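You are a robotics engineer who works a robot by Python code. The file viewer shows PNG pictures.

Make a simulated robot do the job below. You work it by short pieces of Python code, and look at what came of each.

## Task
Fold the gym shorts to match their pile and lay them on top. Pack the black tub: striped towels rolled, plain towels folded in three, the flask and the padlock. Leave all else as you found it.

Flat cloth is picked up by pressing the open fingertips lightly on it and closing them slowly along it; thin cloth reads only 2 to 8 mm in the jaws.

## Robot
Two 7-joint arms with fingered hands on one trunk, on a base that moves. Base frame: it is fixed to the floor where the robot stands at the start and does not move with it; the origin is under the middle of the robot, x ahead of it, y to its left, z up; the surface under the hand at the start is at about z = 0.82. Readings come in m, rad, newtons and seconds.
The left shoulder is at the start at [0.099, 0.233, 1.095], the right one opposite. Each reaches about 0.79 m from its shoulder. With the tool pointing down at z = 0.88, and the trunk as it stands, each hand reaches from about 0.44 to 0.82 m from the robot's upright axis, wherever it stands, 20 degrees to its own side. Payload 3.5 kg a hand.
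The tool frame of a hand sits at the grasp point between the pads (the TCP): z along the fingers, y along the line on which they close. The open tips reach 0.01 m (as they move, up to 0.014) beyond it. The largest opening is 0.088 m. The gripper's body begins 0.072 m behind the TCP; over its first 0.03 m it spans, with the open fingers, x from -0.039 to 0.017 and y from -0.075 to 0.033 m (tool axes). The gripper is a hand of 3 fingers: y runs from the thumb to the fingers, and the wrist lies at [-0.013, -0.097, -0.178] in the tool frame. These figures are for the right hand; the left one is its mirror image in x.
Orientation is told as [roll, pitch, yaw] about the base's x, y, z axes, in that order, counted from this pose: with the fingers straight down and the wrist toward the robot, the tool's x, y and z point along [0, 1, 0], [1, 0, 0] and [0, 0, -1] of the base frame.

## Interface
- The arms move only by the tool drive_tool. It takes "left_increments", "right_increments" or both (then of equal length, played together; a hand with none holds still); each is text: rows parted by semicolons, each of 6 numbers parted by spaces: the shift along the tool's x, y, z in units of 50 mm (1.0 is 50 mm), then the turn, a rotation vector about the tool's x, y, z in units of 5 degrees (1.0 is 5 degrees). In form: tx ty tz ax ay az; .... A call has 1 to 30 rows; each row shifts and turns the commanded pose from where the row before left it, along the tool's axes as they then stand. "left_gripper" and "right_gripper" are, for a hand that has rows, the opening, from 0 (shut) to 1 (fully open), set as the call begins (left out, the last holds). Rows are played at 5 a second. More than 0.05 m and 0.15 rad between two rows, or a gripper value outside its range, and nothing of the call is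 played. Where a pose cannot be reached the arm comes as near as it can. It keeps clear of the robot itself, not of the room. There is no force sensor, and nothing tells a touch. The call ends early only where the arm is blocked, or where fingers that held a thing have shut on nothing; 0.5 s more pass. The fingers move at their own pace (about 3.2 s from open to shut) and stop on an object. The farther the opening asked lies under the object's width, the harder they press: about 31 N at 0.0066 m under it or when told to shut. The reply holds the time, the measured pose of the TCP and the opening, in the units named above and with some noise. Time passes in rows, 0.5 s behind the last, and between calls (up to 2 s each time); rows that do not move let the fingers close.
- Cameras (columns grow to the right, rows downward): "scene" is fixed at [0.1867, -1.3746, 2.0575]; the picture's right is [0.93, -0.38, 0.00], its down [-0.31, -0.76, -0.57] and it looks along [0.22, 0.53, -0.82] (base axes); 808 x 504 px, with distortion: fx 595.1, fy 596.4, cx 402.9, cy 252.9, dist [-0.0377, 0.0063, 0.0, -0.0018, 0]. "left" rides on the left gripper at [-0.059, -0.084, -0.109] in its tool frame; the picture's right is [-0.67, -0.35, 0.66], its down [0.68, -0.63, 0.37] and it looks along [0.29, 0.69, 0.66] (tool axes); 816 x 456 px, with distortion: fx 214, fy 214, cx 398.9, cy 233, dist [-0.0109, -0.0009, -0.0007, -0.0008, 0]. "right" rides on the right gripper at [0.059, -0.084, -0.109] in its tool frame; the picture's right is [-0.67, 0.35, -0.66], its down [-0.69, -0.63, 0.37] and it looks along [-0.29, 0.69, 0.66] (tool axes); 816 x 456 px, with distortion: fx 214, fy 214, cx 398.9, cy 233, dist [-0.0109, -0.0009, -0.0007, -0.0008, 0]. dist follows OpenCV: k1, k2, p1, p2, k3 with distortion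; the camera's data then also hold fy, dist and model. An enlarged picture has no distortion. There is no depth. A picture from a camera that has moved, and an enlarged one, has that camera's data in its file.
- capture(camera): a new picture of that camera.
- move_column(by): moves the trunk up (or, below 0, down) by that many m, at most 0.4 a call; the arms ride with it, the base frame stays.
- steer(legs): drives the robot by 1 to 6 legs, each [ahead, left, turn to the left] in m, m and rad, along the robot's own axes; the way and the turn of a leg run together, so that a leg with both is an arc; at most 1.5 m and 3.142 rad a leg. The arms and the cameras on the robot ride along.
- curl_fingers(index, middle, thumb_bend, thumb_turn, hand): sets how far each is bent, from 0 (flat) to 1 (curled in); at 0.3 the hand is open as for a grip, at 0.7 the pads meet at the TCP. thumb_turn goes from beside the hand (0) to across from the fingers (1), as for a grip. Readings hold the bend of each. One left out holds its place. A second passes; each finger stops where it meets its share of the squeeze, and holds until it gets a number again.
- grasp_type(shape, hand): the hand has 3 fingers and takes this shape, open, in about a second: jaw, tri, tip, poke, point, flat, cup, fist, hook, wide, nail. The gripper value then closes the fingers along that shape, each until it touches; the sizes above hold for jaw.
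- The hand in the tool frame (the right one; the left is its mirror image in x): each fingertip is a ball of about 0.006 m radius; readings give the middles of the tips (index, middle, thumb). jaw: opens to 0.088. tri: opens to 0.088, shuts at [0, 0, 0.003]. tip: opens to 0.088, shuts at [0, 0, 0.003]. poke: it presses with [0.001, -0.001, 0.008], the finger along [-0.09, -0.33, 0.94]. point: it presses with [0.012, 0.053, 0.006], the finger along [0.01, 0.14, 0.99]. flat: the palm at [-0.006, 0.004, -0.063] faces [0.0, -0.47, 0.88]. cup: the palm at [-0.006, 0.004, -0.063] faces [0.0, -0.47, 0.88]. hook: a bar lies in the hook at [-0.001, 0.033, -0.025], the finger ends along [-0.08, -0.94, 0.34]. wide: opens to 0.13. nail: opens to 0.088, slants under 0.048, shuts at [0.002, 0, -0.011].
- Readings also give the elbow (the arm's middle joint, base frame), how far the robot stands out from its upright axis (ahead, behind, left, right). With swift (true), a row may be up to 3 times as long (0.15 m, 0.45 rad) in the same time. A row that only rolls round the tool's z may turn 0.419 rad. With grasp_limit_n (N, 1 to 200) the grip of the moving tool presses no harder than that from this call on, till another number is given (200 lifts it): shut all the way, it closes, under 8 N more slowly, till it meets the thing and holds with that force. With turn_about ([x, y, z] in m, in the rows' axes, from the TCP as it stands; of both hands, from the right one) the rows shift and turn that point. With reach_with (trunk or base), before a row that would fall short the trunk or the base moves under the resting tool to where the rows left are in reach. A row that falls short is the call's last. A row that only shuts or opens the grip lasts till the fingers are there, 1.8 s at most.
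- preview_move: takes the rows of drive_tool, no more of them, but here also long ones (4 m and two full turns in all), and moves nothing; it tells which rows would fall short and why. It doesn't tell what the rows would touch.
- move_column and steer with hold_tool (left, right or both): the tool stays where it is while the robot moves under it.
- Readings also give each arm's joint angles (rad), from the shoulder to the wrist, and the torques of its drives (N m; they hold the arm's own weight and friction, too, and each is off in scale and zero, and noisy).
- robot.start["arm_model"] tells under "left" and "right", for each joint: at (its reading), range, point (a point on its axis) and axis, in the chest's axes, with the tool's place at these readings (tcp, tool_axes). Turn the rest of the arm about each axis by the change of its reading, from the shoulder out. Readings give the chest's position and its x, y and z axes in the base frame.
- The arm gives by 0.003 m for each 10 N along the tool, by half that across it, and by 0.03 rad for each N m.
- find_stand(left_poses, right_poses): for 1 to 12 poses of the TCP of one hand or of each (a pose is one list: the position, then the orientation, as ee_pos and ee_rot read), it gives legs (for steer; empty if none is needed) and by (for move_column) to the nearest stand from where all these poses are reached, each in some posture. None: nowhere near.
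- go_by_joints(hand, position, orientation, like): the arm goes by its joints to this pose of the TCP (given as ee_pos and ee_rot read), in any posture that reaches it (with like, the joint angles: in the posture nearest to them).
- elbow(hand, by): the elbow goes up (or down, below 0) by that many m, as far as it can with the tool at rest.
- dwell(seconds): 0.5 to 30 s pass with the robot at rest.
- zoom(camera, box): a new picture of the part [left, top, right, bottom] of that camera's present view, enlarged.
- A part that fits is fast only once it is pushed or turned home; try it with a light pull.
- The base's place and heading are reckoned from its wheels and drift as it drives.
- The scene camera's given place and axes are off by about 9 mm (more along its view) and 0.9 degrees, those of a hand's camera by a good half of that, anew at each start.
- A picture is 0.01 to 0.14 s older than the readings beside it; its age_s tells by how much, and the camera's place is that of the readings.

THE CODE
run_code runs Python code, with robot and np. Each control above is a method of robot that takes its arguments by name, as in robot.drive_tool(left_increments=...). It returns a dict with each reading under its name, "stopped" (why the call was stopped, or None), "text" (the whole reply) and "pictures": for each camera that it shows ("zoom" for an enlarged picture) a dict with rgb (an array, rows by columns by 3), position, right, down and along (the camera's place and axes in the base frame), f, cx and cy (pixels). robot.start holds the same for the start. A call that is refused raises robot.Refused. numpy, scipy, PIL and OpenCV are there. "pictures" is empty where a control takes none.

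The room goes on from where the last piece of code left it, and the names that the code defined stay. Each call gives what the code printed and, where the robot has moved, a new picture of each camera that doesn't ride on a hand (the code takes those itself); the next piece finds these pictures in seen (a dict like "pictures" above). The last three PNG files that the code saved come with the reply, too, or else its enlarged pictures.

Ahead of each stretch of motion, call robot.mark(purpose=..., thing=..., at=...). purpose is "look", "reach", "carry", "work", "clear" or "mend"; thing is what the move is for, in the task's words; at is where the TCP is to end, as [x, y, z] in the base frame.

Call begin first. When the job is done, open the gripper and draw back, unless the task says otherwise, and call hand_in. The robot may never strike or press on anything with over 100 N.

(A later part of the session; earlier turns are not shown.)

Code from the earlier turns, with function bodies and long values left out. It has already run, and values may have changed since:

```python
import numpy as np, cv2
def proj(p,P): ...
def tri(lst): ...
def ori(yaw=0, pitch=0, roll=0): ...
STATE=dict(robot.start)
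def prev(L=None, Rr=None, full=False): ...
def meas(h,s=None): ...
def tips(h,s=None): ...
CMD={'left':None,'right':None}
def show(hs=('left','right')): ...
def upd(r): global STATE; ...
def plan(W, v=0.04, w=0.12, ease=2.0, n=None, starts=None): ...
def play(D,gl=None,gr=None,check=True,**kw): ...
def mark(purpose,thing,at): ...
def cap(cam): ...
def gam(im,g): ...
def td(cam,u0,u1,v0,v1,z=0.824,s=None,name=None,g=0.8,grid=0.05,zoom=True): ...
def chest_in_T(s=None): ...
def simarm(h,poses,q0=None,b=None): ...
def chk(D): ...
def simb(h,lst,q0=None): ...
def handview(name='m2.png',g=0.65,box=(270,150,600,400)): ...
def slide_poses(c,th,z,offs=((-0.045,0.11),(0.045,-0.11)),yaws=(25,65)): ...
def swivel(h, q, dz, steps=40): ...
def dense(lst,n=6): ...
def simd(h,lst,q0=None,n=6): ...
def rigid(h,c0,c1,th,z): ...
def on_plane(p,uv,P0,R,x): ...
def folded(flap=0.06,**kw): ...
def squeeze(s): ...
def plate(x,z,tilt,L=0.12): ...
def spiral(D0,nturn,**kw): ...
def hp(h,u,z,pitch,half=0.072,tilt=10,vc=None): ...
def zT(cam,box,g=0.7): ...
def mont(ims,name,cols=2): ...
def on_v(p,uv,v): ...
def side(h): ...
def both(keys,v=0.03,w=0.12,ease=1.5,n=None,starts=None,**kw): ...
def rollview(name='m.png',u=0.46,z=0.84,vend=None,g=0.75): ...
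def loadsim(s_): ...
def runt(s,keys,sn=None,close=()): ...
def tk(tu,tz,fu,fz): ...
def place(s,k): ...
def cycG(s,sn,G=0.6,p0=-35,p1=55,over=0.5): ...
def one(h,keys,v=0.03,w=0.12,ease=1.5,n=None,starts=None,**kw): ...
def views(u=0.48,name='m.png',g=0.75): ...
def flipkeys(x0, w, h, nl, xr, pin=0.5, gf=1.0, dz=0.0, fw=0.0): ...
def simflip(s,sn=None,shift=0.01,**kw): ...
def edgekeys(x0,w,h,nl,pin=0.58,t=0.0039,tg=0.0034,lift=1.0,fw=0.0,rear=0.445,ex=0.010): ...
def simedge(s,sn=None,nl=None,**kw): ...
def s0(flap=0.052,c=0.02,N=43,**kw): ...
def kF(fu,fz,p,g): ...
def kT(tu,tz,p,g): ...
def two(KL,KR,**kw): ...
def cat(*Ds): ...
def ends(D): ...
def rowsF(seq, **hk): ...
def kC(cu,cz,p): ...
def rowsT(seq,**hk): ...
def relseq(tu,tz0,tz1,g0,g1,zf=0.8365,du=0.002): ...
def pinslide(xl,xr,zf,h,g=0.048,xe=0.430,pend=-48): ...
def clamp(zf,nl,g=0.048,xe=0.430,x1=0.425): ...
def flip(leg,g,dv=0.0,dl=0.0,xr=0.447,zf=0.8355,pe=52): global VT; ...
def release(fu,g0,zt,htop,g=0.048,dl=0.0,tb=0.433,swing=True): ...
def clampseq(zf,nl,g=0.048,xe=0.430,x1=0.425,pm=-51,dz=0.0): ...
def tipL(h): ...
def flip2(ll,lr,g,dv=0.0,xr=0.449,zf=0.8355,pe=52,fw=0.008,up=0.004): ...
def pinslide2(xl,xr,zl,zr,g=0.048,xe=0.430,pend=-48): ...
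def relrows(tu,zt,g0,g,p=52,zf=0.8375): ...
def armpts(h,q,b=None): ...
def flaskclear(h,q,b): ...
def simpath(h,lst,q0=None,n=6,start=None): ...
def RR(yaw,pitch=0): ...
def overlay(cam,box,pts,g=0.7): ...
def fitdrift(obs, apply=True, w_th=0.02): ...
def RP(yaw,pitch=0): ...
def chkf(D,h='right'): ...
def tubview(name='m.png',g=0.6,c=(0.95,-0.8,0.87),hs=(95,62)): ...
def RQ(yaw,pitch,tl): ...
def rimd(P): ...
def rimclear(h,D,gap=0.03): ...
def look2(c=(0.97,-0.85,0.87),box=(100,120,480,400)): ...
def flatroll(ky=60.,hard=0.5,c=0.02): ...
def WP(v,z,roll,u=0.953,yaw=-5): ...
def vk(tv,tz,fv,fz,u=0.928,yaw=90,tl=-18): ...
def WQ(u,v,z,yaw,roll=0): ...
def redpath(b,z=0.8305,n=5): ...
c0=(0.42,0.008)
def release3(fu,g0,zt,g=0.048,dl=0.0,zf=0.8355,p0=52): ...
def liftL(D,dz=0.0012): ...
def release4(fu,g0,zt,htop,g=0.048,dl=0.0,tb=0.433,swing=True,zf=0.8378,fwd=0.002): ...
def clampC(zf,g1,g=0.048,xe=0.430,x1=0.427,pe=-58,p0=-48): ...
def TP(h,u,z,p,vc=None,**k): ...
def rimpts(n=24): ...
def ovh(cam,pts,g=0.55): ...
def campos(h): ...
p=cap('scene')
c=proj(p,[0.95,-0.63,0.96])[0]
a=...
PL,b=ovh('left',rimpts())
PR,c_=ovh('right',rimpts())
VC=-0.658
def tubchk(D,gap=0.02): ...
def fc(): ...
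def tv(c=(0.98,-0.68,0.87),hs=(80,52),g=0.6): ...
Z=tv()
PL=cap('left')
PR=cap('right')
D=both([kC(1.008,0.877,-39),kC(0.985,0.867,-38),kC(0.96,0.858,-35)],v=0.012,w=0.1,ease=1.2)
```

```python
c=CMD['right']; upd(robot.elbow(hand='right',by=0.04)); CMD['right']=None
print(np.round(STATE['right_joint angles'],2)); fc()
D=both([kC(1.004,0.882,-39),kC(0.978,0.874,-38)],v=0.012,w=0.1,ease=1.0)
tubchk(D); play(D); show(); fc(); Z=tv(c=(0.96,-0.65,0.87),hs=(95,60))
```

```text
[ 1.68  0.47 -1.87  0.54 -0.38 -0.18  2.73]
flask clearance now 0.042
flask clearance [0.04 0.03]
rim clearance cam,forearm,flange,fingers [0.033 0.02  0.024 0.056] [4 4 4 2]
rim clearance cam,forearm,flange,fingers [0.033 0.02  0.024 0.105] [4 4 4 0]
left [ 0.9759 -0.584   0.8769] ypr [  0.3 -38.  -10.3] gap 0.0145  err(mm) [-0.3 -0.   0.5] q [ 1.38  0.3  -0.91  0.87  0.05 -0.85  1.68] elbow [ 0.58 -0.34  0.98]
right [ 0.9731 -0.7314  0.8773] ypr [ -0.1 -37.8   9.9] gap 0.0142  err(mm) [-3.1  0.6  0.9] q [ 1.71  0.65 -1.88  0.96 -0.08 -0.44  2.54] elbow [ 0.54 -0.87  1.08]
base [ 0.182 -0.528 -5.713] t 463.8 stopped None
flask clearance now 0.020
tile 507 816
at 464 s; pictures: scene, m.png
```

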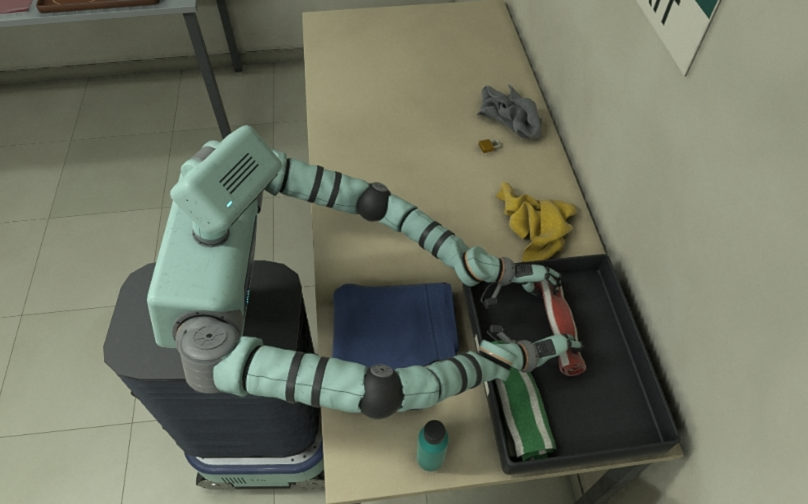

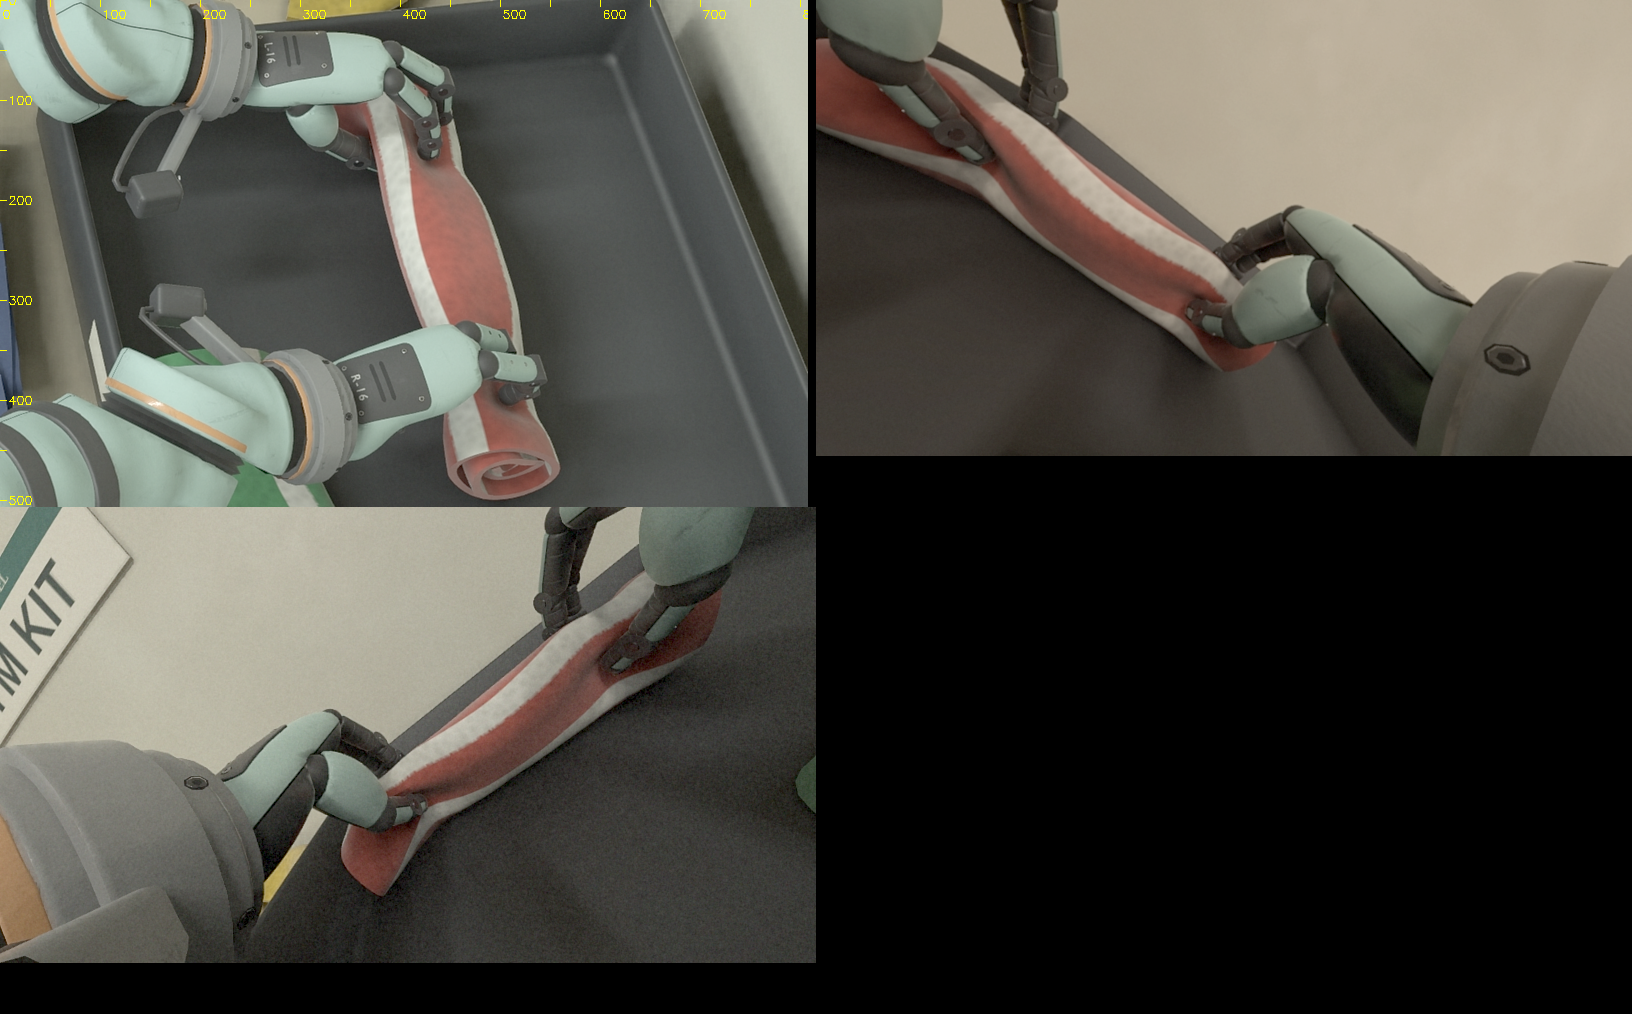

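```python
upd(robot.elbow(hand='right',by=0.05)); CMD['right']=None
print(np.round(STATE['right_joint angles'],2)); fc()
D0=both([kC(0.971,0.858,-33)],v=0.01,w=0.1,ease=1.0)
n=8; gs=np.minimum(0.052,0.012+0.0055*np.arange(1,n+1))
seq=[(0.983+0.002*(k+1)/n,0.8655,-33+10*min(1,(k+1)/6),gs[k]) for k in range(n)]
D1=rowsF({'left':seq,'right':seq})
tubchk(cat(D0,D1),0.03)
play(D0); fc(); play(D1,gl=0.052/0.088,gr=0.052/0.088); show(); fc()
print(tips('left').round(3),tips('right').round(3)); Z=tv(c=(0.96,-0.66,0.86),hs=(95,60))
```

```text
[ 1.85  0.57 -2.24  0.95 -0.16 -0.48  2.97]
flask clearance now 0.042
flask clearance [0.04 0.05 0.06 0.06]
rim clearance cam,forearm,flange,fingers [0.029 0.02  0.021 0.053] [2 2 2 2]
rim clearance cam,forearm,flange,fingers [0.029 0.02  0.023 0.103] [ 2  2  2 10]
flask clearance now 0.040
left [ 0.9547 -0.5842  0.8559] ypr [  0.2 -23.   -9.9] gap 0.0539  err(mm) [ 0.3 -0.2  0.1] q [ 1.4   0.29 -0.84  0.87  0.46 -0.99  1.43] elbow [ 0.58 -0.35  0.98]
right [ 0.954  -0.7319  0.8574] ypr [  0.  -23.2  10.1] gap 0.0525  err(mm) [-0.4  0.1  1.6] q [ 1.91  0.56 -2.32  0.94  0.26 -0.18  2.54] elbow [ 0.55 -0.83  1.13]
base [ 0.182 -0.528 -5.713] t 468.6 stopped None
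flask clearance now 0.057
[[ 0.985 -0.589  0.866]
 [ 0.987 -0.576  0.864]
 [ 0.926 -0.586  0.84 ]] [[ 0.985 -0.727  0.868]
 [ 0.985 -0.741  0.866]
 [ 0.925 -0.732  0.842]]
tile 507 816
at 469 s; pictures: scene, m.png
```

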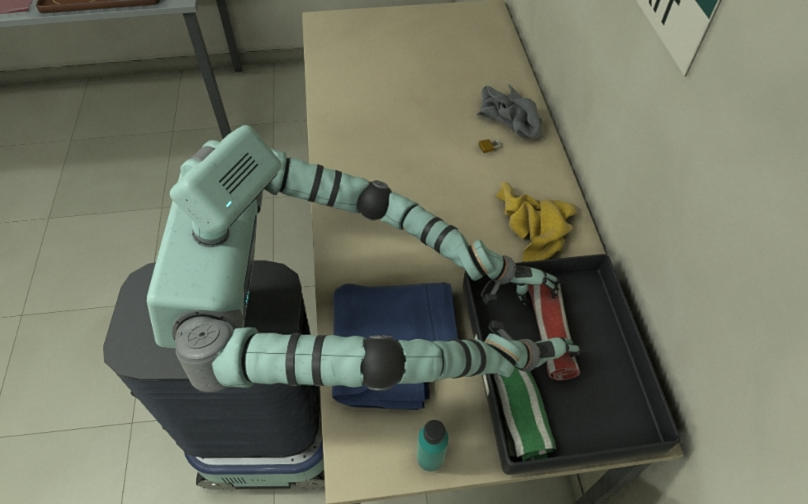

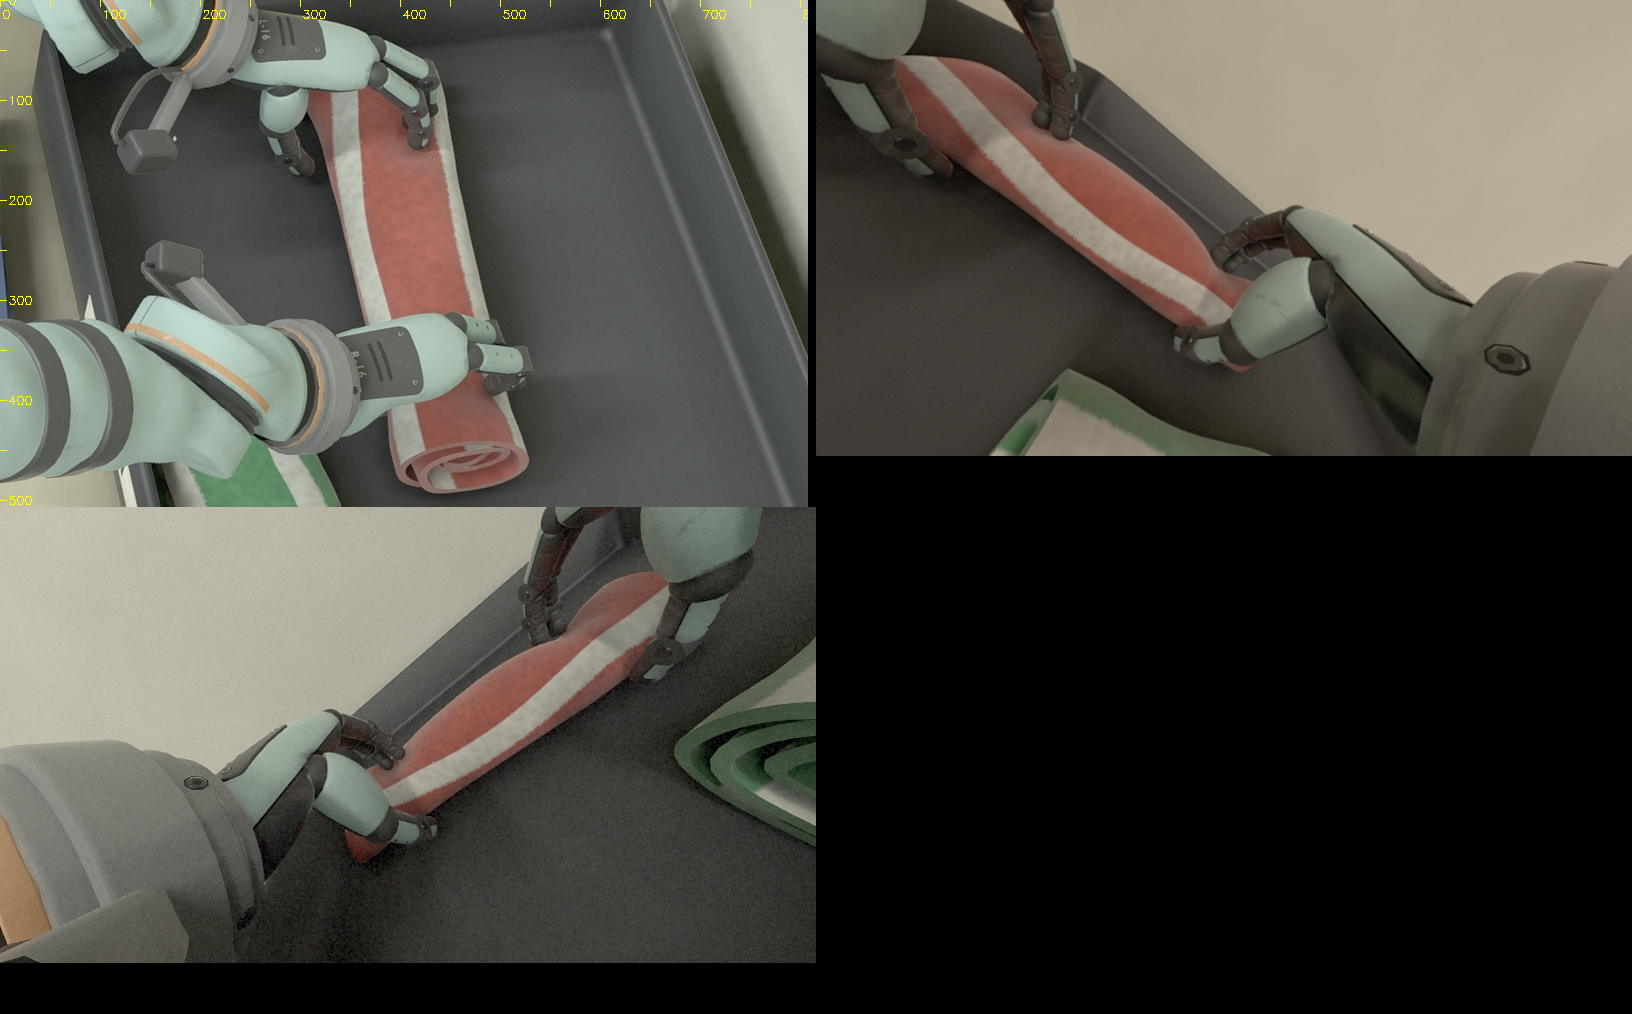

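```python
p=cap('scene'); c=proj(p,[0.97,-0.79,0.845])[0]
Z1,a=zT('scene',[int(c[0]-36),int(c[1]-24),int(c[0]+36),int(c[1]+21)],0.6)
mark('carry','red striped towel',(1.005,VC,0.858))
for ue in (0.978,0.974,0.97,0.966):
    D=both([kT(0.931,0.841,-30,0.053),kT(ue,0.841,-31,0.053)],v=0.014,w=0.1,ease=1.3)
    t=prev(D['left'],D['right']); print(ue,t[:120])
    if 'short' not in t: break
tubchk(D,0.053); play(D); show(); fc()
p=cap('scene'); c=proj(p,[1.01,-0.79,0.845])[0]
Z2,b=zT('scene',[int(c[0]-36),int(c[1]-24),int(c[0]+36),int(c[1]+21)],0.6)
mont([a,b,gam(cap('left')['rgb'],0.6),gam(cap('right')['rgb'],0.6)],'m.png')
```

```text
0.978 every row is in reach
flask clearance [0.05 0.04]
rim clearance cam,forearm,flange,fingers [0.026 0.028 0.022 0.053] [1 2 5 5]
rim clearance cam,forearm,flange,fingers [0.026 0.027 0.028 0.095] [1 2 1 5]
Traceback (most recent call last):
  File "code208", line 8, in <module>
    tubchk(D,0.053); play(D); show(); fc()
                     ~~~~^^^
  File "code16", line 53, in play
    if 'fall short' in t: raise RuntimeError(t)
                          ^^^^^^^^^^^^^^^^^^^^^
RuntimeError: left hand would fall short: row 6 (row 6: the arm is stretched; short by 0.003 m and 0.0 rad; the last pose is in reach with the trunk moved by -0.1 m; with reach_with the robot looks for a place from which the rows are in reach)
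left fingertips at the last pose, as now bent (base frame): [[0.842, -0.878, 0.875], [0.847, -0.865, 0.874], [0.79, -0.857, 0.842]]
right fingertips at the last pose, as now bent (base frame): [[0.802, -1.009, 0.876], [0.799, -1.024, 0.874], [0.747, -0.998, 0.842]]
at 469 s; pictures: scene, 1301_zoom.png
```

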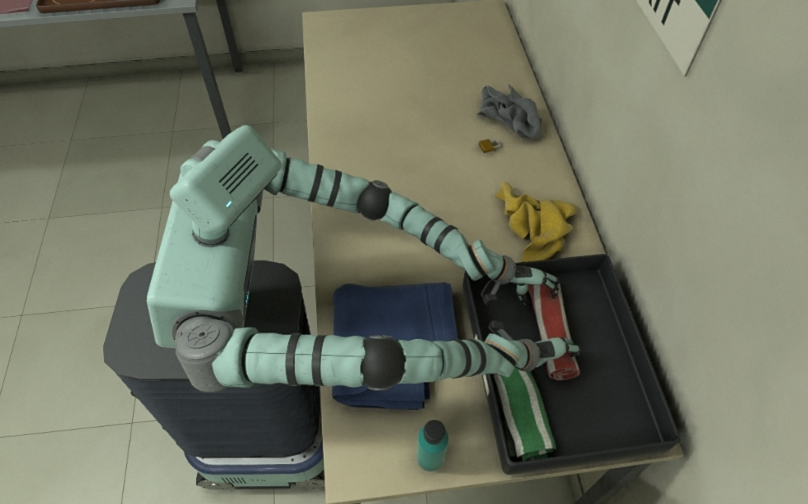

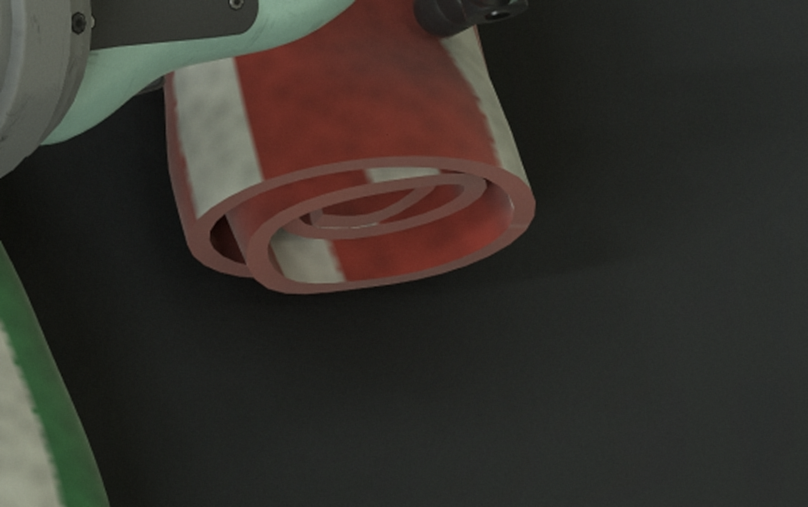

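```python
D=both([kT(0.931,0.841,-30,0.053),kT(0.971,0.841,-31,0.053)],v=0.014,w=0.1,ease=1.3)
play(D); show(); fc()
p=cap('scene'); c=proj(p,[1.01,-0.79,0.845])[0]
Z2,b=zT('scene',[int(c[0]-36),int(c[1]-24),int(c[0]+36),int(c[1]+21)],0.6)
td('scene',0.78,1.15,-0.98,-0.49,z=0.85,s=1400,g=0.6,name='t0.png')
mont([b,gam(cap('left')['rgb'],0.6),gam(cap('right')['rgb'],0.6)],'m.png')
```

```text
left [ 0.9997 -0.5851  0.8599] ypr [  0.2 -30.8  -9.9] gap 0.0539  err(mm) [ 2.4 -1.1 -0.4] q [ 1.52  0.16 -0.91  0.44  0.23 -0.61  1.46] elbow [ 0.58 -0.4   1.01]
right [ 0.9968 -0.7318  0.8621] ypr [  0.  -31.    9.8] gap 0.0525  err(mm) [-0.5  0.2  1.8] q [ 1.74  0.46 -2.07  0.59  0.1  -0.11  2.42] elbow [ 0.55 -0.81  1.07]
base [ 0.182 -0.528 -5.713] t 471.2 stopped None
flask clearance now 0.046
tile 507 816
at 471 s; pictures: scene, t0.png, m.png
```

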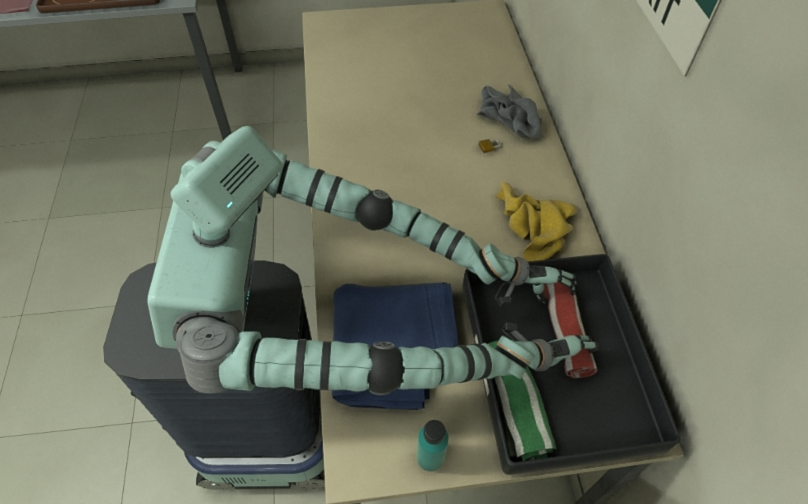

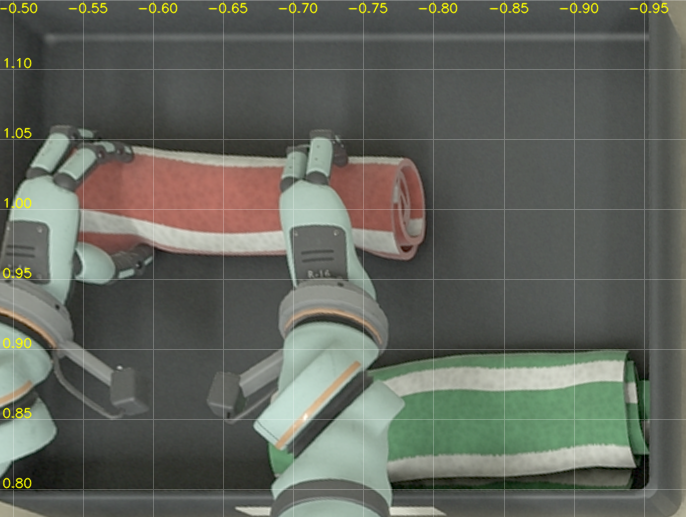

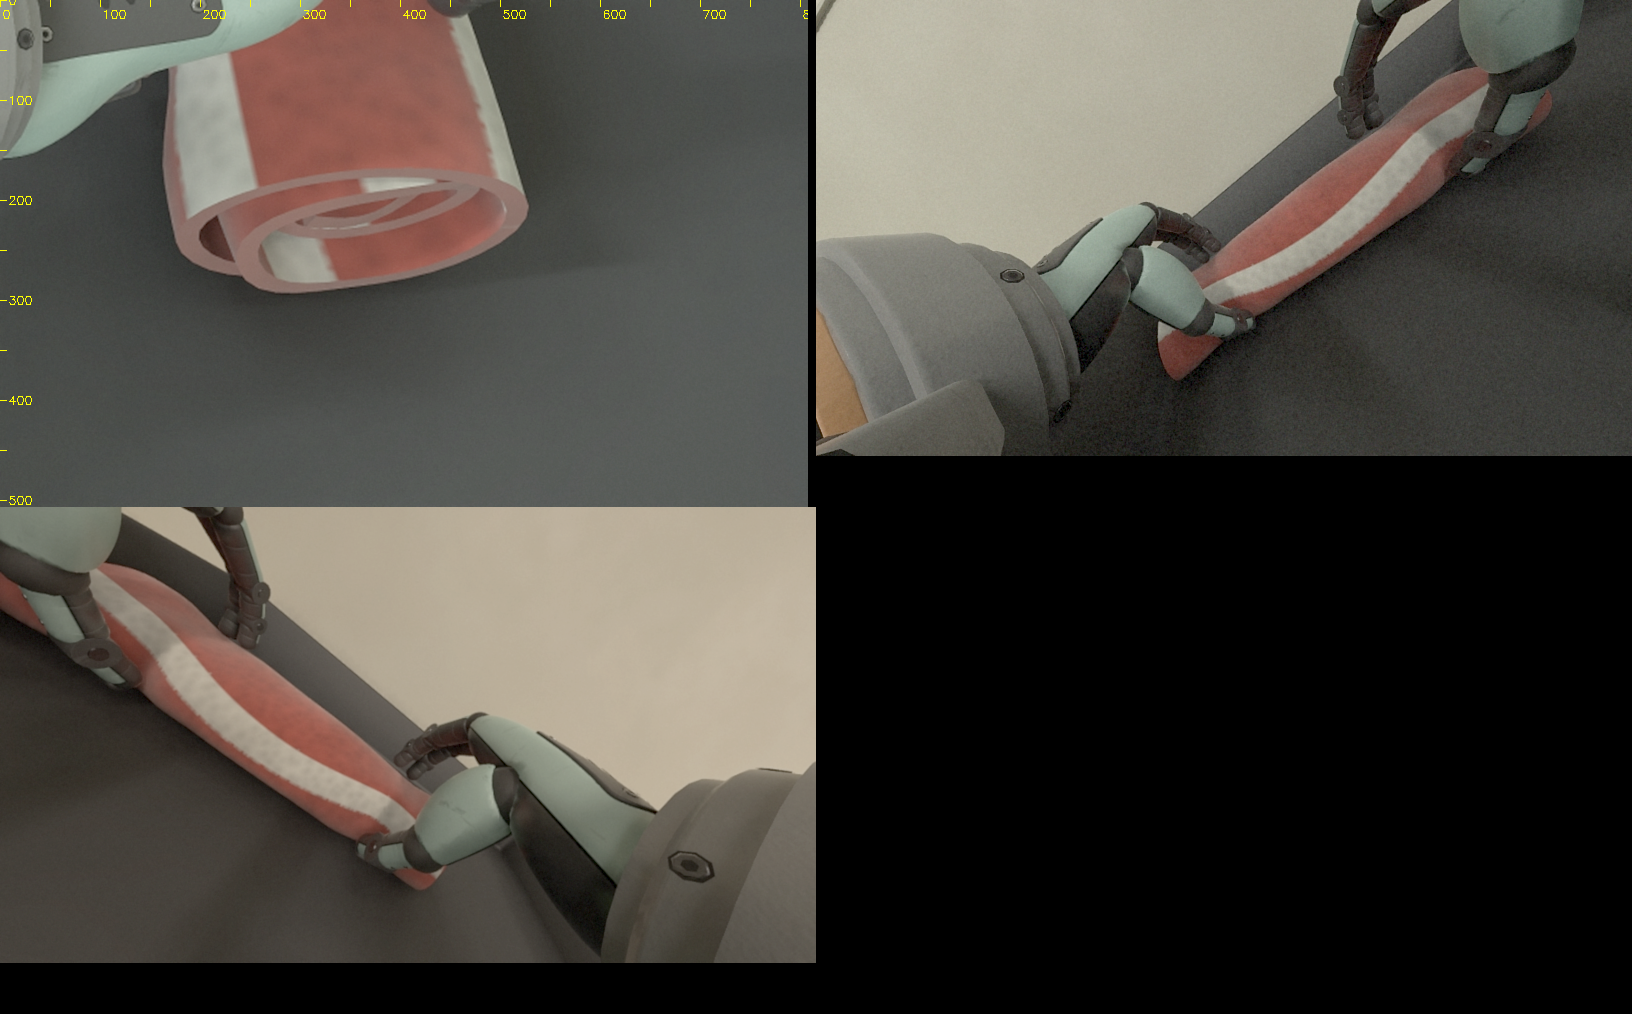

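```python
D=plan({'left':[hp('left',0.985,0.872,-24),(np.array([0.94,-0.575,0.888]),ori(-10,-6,-10))],'right':[hp('right',0.985,0.872,-24),hp('right',0.94,0.888,-6)]},v=0.025,w=0.12,ease=1.3)
tubchk(D,0.053); play(D); fc()
try:
    upd(robot.grasp_type(shape='flat',hand='both'))
except robot.Refused as e:
    print(e)
    for h in ('left','right'): upd(robot.grasp_type(shape='flat',hand=h))
show(); print(STATE['left_fingertips'],STATE['right_fingertips']); print(tips('left').round(3),tips('right').round(3)); Z=tv(c=(0.96,-0.66,0.88),hs=(100,64))
```

```text
flask clearance [0.05 0.09]
rim clearance cam,forearm,flange,fingers [0.061 0.041 0.027 0.049] [0 0 0 5]
rim clearance cam,forearm,flange,fingers [0.061 0.043 0.048 0.1  ] [0 0 0 5]
flask clearance now 0.105
no such shape or hand
left [ 0.94   -0.5756  0.8887] ypr [-10.2  -5.8 -10.1] gap 0.0  err(mm) [ 0.  -0.6  0.7] q [ 1.52  0.32 -0.7   0.74  1.04 -1.17  0.93] elbow [ 0.59 -0.35  1.03]
right [ 0.9402 -0.733   0.8896] ypr [ 0.6 -5.9 10.3] gap 0.0806  err(mm) [ 0.2 -1.   1.6] q [ 2.04  0.46 -2.58  0.74 -0.21  0.43  3.01] elbow [ 0.55 -0.8   1.15]
base [ 0.182 -0.528 -5.713] t 475.4 stopped None
[[-0.0098, 0.0806, -0.0209], [0.0098, 0.0895, -0.0165], [-0.0351, 0.0478, -0.0388]] [[0.0093, 0.0791, -0.0178], [-0.0093, 0.0849, -0.012], [0.0404, 0.0435, -0.0381]]
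[[ 1.016 -0.595  0.919]
 [ 1.028 -0.579  0.912]
 [ 0.978 -0.611  0.938]] [[ 1.017 -0.726  0.917]
 [ 1.024 -0.743  0.908]
 [ 0.979 -0.7    0.939]]
tile 507 816
at 475 s; pictures: scene, m.png
```

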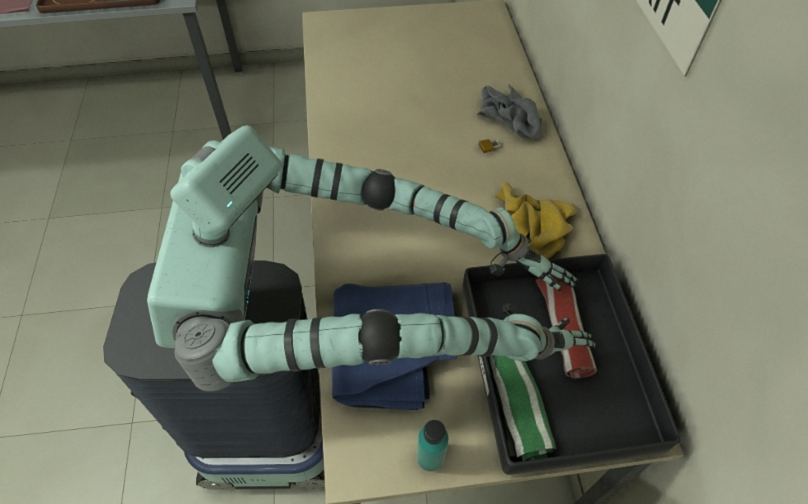

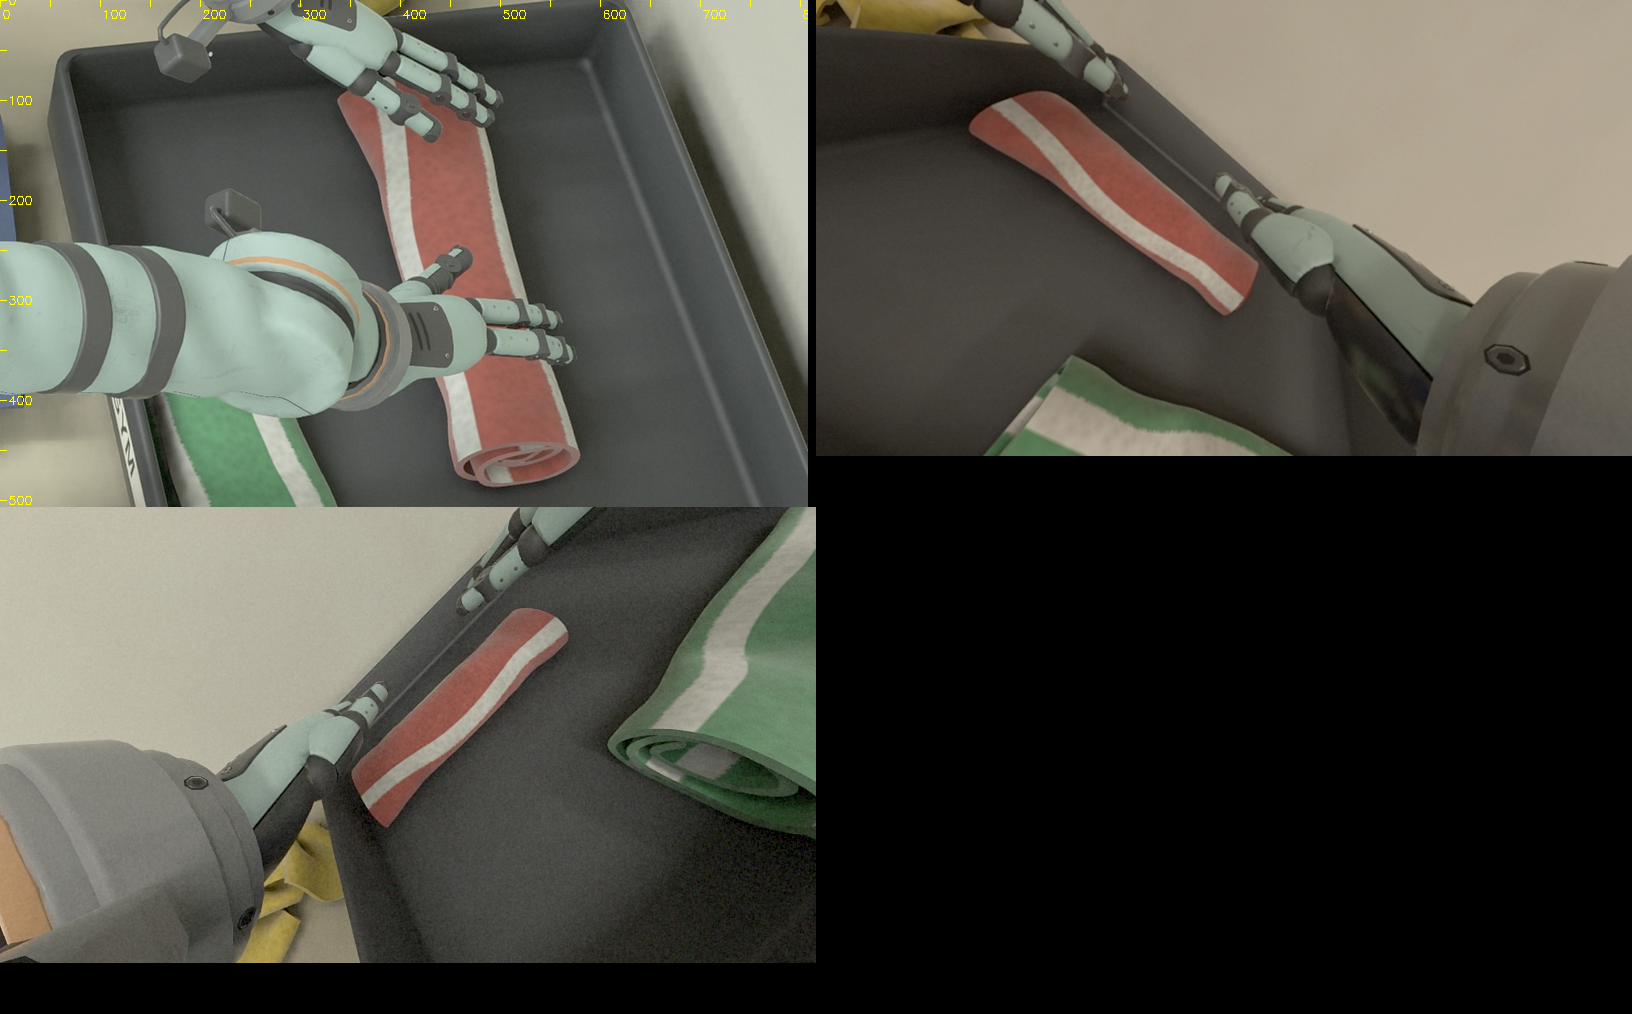

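```python
def FT(h,u,v,z,yaw,pitch,tl=8):
    R=ori(yaw,pitch,tl if h=='right' else -tl); t=np.array([-0.0098 if h=='right' else 0.0098,0.0895,-0.0165])
    return np.array([u,v,z])-R@t,R
D=plan({'left':[FT('left',0.952,-0.585,0.897,-6,2)],'right':[FT('right',0.948,-0.735,0.897,0,2)]},v=0.025,w=0.12,ease=1.3)
tubchk(D); play(D); show(); fc()
c0=chest_in_T()
upd(robot.move_column(by=-0.05)); CMD['left']=CMD['right']=None
print(c0,chest_in_T(),STATE['trunk travel left (down, up)']); show(); fc(); print(tips('left').round(3),tips('right').round(3)); Z=tv(c=(0.93,-0.66,0.88),hs=(100,64))
```

```text
flask clearance [0.1 0.1]
rim clearance cam,forearm,flange,fingers [0.094 0.114 0.06  0.034] [2 0 0 4]
rim clearance cam,forearm,flange,fingers [0.094 0.12  0.063 0.03 ] [2 0 4 4]
Traceback (most recent call last):
  File "code211", line 5, in <module>
    tubchk(D); play(D); show(); fc()
               ~~~~^^^
  File "code16", line 53, in play
    if 'fall short' in t: raise RuntimeError(t)
                          ^^^^^^^^^^^^^^^^^^^^^
RuntimeError: right hand would fall short: row 1, 2, 3, 4 (row 1: joint 3, 7 at its end (1 is at the shoulder); short by 0.01 m and 0.017 rad; another posture of the arm reaches the last pose; with reach_with the robot looks for a place from which the rows are in reach)
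left fingertips at the last pose, as now bent (base frame): [[0.75, -0.865, 0.905], [0.764, -0.851, 0.897], [0.711, -0.873, 0.928]]
right fingertips at the last pose, as now bent (base frame): [[0.713, -0.972, 0.902], [0.714, -0.99, 0.894], [0.688, -0.936, 0.928]]
at 475 s; pictures: scene
```

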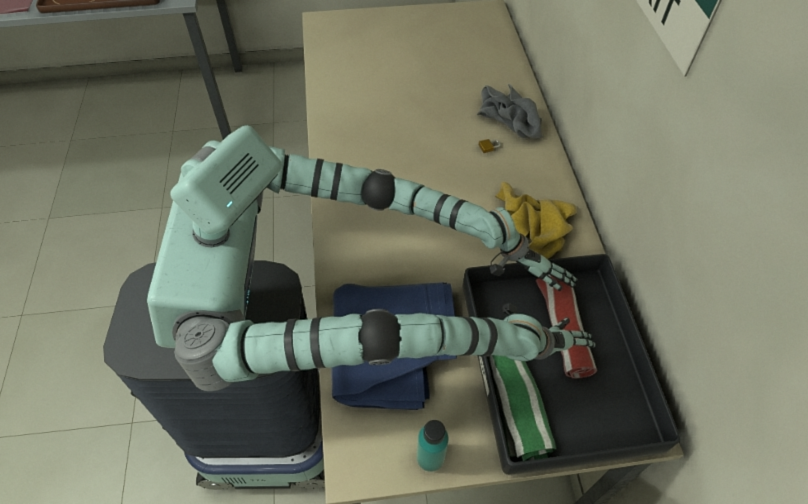

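```python
for tl in (-15,-5,8,20,30):
  for yw in (-12,0,12):
    D=plan({'right':[FT('right',0.948,-0.735,0.897,yw,2,tl),FT('right',0.948,-0.735,0.846,yw,2,tl),FT('right',1.0,-0.735,0.846,yw,-6,tl),FT('right',1.035,-0.735,0.846,yw,-13,tl)]},v=0.025,w=0.12,ease=1.3)
    o=simarm('right',D['right']); t=prev(None,D['right'])
    print(tl,yw,'err %.3f'%max(e[1] for e in o),'flask %.3f'%min(flaskclear('right',e[0],None) for e in o),o[4][0].round(2),o[-1][0].round(2),t[:70])
```

```text
-15 -12 err 0.080 flask 0.095 [ 1.86  0.13 -2.54  0.06 -1.06  1.42  2.97] [ 1.67  0.18 -2.54  0.06 -0.64  0.68  2.97] right hand would fall short: row 1, 2, 3, 4, 5, 8, 9, 10, 11, 12 (row 
-15 0 err 0.055 flask 0.094 [ 1.84  0.13 -2.54  0.06 -1.04  1.32  2.96] [ 1.66  0.17 -2.54  0.06 -0.67  0.61  2.97] right hand would fall short: row 1, 2, 3, 4, 5, 9, 10, 11, 12 (row 1: 
-15 12 err 0.039 flask 0.080 [ 2.17  0.54 -2.54  1.02 -0.74  0.58  2.97] [ 1.63  0.17 -2.54  0.06 -0.7   0.52  2.96] right hand would fall short: row 1, 2, 3, 4, 5, 10, 11, 12 (row 1: joi
-5 -12 err 0.063 flask 0.086 [ 1.82  0.17 -2.54  0.06 -0.85  1.33  2.97] [ 1.65  0.19 -2.54  0.06 -0.44  0.59  2.97] right hand would fall short: row 1, 2, 3, 4, 8, 9, 10, 11 (row 1: join
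-5 0 err 0.050 flask 0.083 [ 2.1   0.5  -2.54  0.91 -0.52  0.63  2.97] [ 1.64  0.19 -2.54  0.06 -0.51  0.57  2.97] right hand would fall short: row 1, 2, 3, 4, 8, 9, 10, 11 (row 1: join
-5 12 err 0.019 flask 0.065 [ 2.15  0.58 -2.54  1.11 -0.56  0.43  2.97] [ 1.83  0.37 -2.53  0.61 -0.4   0.19  2.97] right hand would fall short: row 1, 2, 4, 10, 11 (row 1: joint 3, 7 at
8 -12 err 0.057 flask 0.068 [ 2.15  0.62 -2.54  1.28  0.08  0.07  2.97] [ 1.86  0.38 -2.54  0.78  0.15 -0.08  2.97] right hand would fall short: row 1, 2, 3, 4, 8, 9, 10, 11 (row 1: join
8 0 err 0.026 flask 0.066 [ 2.14  0.61 -2.54  1.15 -0.23  0.34  2.97] [ 1.83  0.37 -2.54  0.61 -0.13  0.18  2.97] right hand would fall short: row 1, 2, 3, 9, 10, 11 (row 1: joint 3, 7
8 12 err 0.005 flask 0.030 [ 2.14  0.66 -2.49  1.16 -0.36  0.38  2.88] [ 1.68  0.45 -2.09  0.44 -0.37  0.42  2.53] right hand would fall short: row 1, 11 (row 1: joint 3, 7 at its end (
20 -12 err 0.027 flask 0.071 [ 2.17  0.63 -2.54  1.32  0.24  0.03  2.97] [ 1.85  0.37 -2.54  0.71  0.23  0.01  2.97] right hand would fall short: row 1, 2, 3, 9, 10, 11 (row 1: joint 3, 7
20 0 err 0.007 flask 0.034 [ 2.16  0.65 -2.52  1.22 -0.06  0.27  2.97] [ 1.72  0.47 -2.18  0.57 -0.13  0.26  2.72] right hand would fall short: row 1, 11 (row 1: joint 3, 7 at its end (
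20 12 err 0.009 flask 0.008 [ 2.02  0.76 -2.32  1.09 -0.25  0.51  2.69] [ 1.57  0.48 -1.67  0.36 -0.55  0.61  2.35] right hand would fall short: row 11 (row 11: the arm is stretched; sho
30 -12 err 0.011 flask 0.043 [ 2.18  0.64 -2.53  1.31  0.31  0.09  2.97] [ 1.75  0.46 -2.22  0.68  0.16  0.05  2.8 ] right hand would fall short: row 1 (row 1: joint 3, 7 at its end (1 is
30 0 err 0.005 flask 0.009 [ 2.04  0.77 -2.33  1.21 -0.04  0.31  2.86] [ 1.61  0.46 -1.91  0.42 -0.12  0.45  2.46] every row is in reach
30 12 err 0.021 flask -0.007 [ 1.93  0.81 -2.18  1.02 -0.2   0.63  2.58] [ 1.52  0.51 -1.53  0.36 -0.49  0.73  2.24] right hand would fall short: row 10, 11 (row 10: the arm is stretched;
at 475 s; pictures: scene
```

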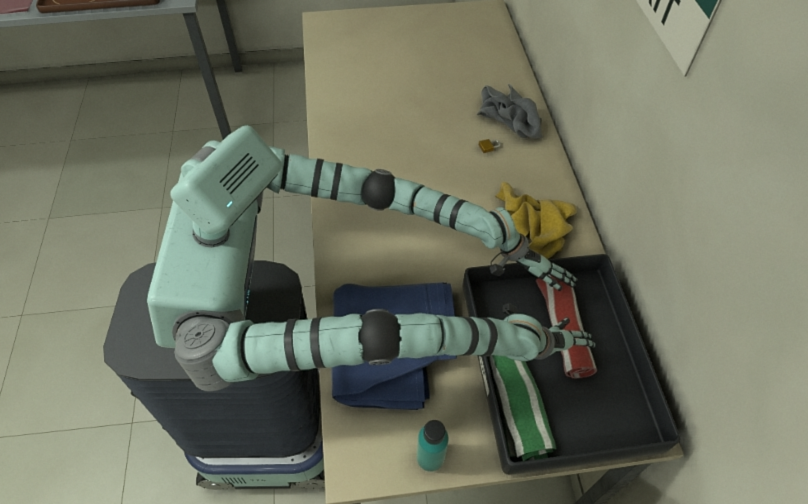

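```python
vr=-0.708
KR=[FT('right',0.952,vr,0.892,-3,2,30),FT('right',0.948,vr,0.848,-3,2,30),FT('right',1.0,vr,0.846,-3,-6,30),FT('right',1.033,vr,0.846,-3,-12,30)]
KL=[FT('left',0.956,-0.597,0.892,-8,2),FT('left',0.952,-0.597,0.848,-8,2),FT('left',1.0,-0.597,0.846,-9,-6),FT('left',1.033,-0.597,0.846,-10,-12)]
D=plan({'left':KL,'right':KR},v=[0.025,0.02,0.014,0.012],w=0.12,ease=1.3)
tubchk(D); print(prev(D['left'],D['right']))
for h in D:
    print(h,'cam',np.array([p+R@np.array([0.059 if h=='right' else -0.059,-0.084,-0.109]) for p,R in D[h]])[::3].round(3).tolist())
```

```text
flask clearance [0.1  0.09 0.05 0.04 0.03]
rim clearance cam,forearm,flange,fingers [0.023 0.034 0.014 0.025] [11 14 14  6]
rim clearance cam,forearm,flange,fingers [0.037 0.015 0.01  0.021] [12 14  7  6]
right hand would fall short: row 1 (row 1: joint 3, 7 at its end (1 is at the shoulder); short by 0.016 m and 0.035 rad; another posture of the arm reaches the last pose; with reach_with the robot looks for a place from which the rows are in reach)
left cam [[0.829, -0.601, 0.997], [0.781, -0.627, 1.0], [0.776, -0.628, 0.954], [0.8, -0.624, 0.935], [0.825, -0.62, 0.917]]
right cam [[0.834, -0.689, 0.999], [0.784, -0.682, 1.012], [0.779, -0.686, 0.967], [0.805, -0.685, 0.948], [0.831, -0.685, 0.93]]
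at 475 s; pictures: scene
```

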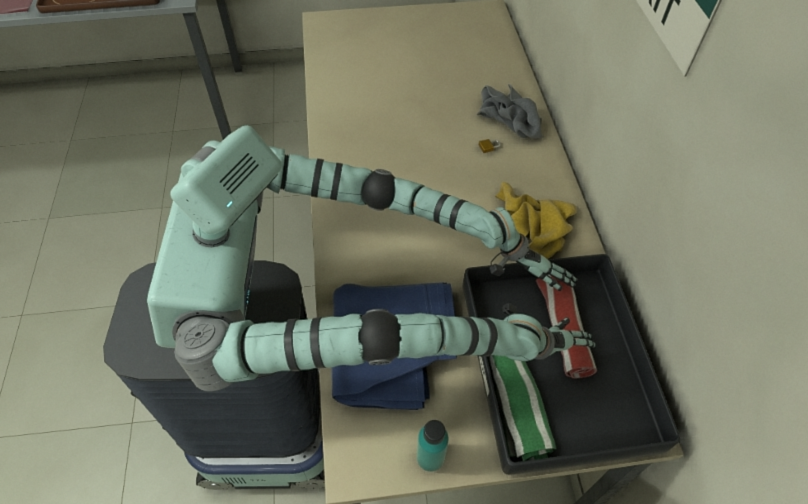

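```python
KR=[FT('right',1.015,-0.735,0.907,3,-6,24),FT('right',0.952,vr,0.892,-2,2,30),FT('right',0.948,vr,0.848,-2,2,30),FT('right',1.0,vr,0.846,-2,-6,30),FT('right',1.033,vr,0.846,-2,-11,30)]
KL=[FT('left',1.015,-0.582,0.908,-9,-5,11),FT('left',0.956,-0.595,0.892,-8,2,12),FT('left',0.952,-0.595,0.848,-8,2,12),FT('left',1.0,-0.595,0.846,-9,-6,12),FT('left',1.033,-0.595,0.846,-10,-11,12)]
D=plan({'left':KL,'right':KR},v=[0.025,0.025,0.02,0.014,0.012],w=0.13,ease=1.0)
t=prev(D['left'],D['right']); print(t, len(D['left']))
if 'short' not in t:
    k=int(np.argmin([abs(p[2]-KR[2][0][2])+abs(p[0]-KR[2][0][0]) for p,R in D['right']]))
    play({h:D[h][:k+1] for h in D}); show(); c=fc(); print(tips('left').round(3),tips('right').round(3))
    Drest={h:D[h][k+1:] for h in D}; tubchk(Drest)
    Z=tv(c=(0.93,-0.66,0.88),hs=(100,64))
```

```text
every row is in reach 16
left [ 0.8619 -0.5962  0.838 ] ypr [ -8.    2.  -12.1] gap 0.0  err(mm) [ 0.8 -0.8  0.6] q [ 1.34  0.33 -0.71  1.1   1.04 -1.44  1.27] elbow [ 0.58 -0.33  0.97]
right [ 0.8563 -0.6886  0.8436] ypr [-2.1  1.8 29.7] gap 0.0  err(mm) [-2.5 -0.5  1.5] q [ 2.03  0.68 -2.37  1.24  0.13  0.16  2.84] elbow [ 0.54 -0.86  1.17]
base [ 0.182 -0.528 -5.713] t 478.1 stopped None
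flask clearance now 0.057
[[ 0.942 -0.613  0.858]
 [ 0.953 -0.596  0.849]
 [ 0.907 -0.628  0.881]] [[ 0.938 -0.693  0.863]
 [ 0.945 -0.708  0.851]
 [ 0.905 -0.682  0.894]]
flask clearance [0.05 0.04 0.04]
rim clearance cam,forearm,flange,fingers [0.027 0.033 0.008 0.029] [4 7 7 0]
rim clearance cam,forearm,flange,fingers [0.038 0.019 0.01  0.025] [4 7 0 0]
tile 507 816
at 478 s; pictures: scene, m.png
```

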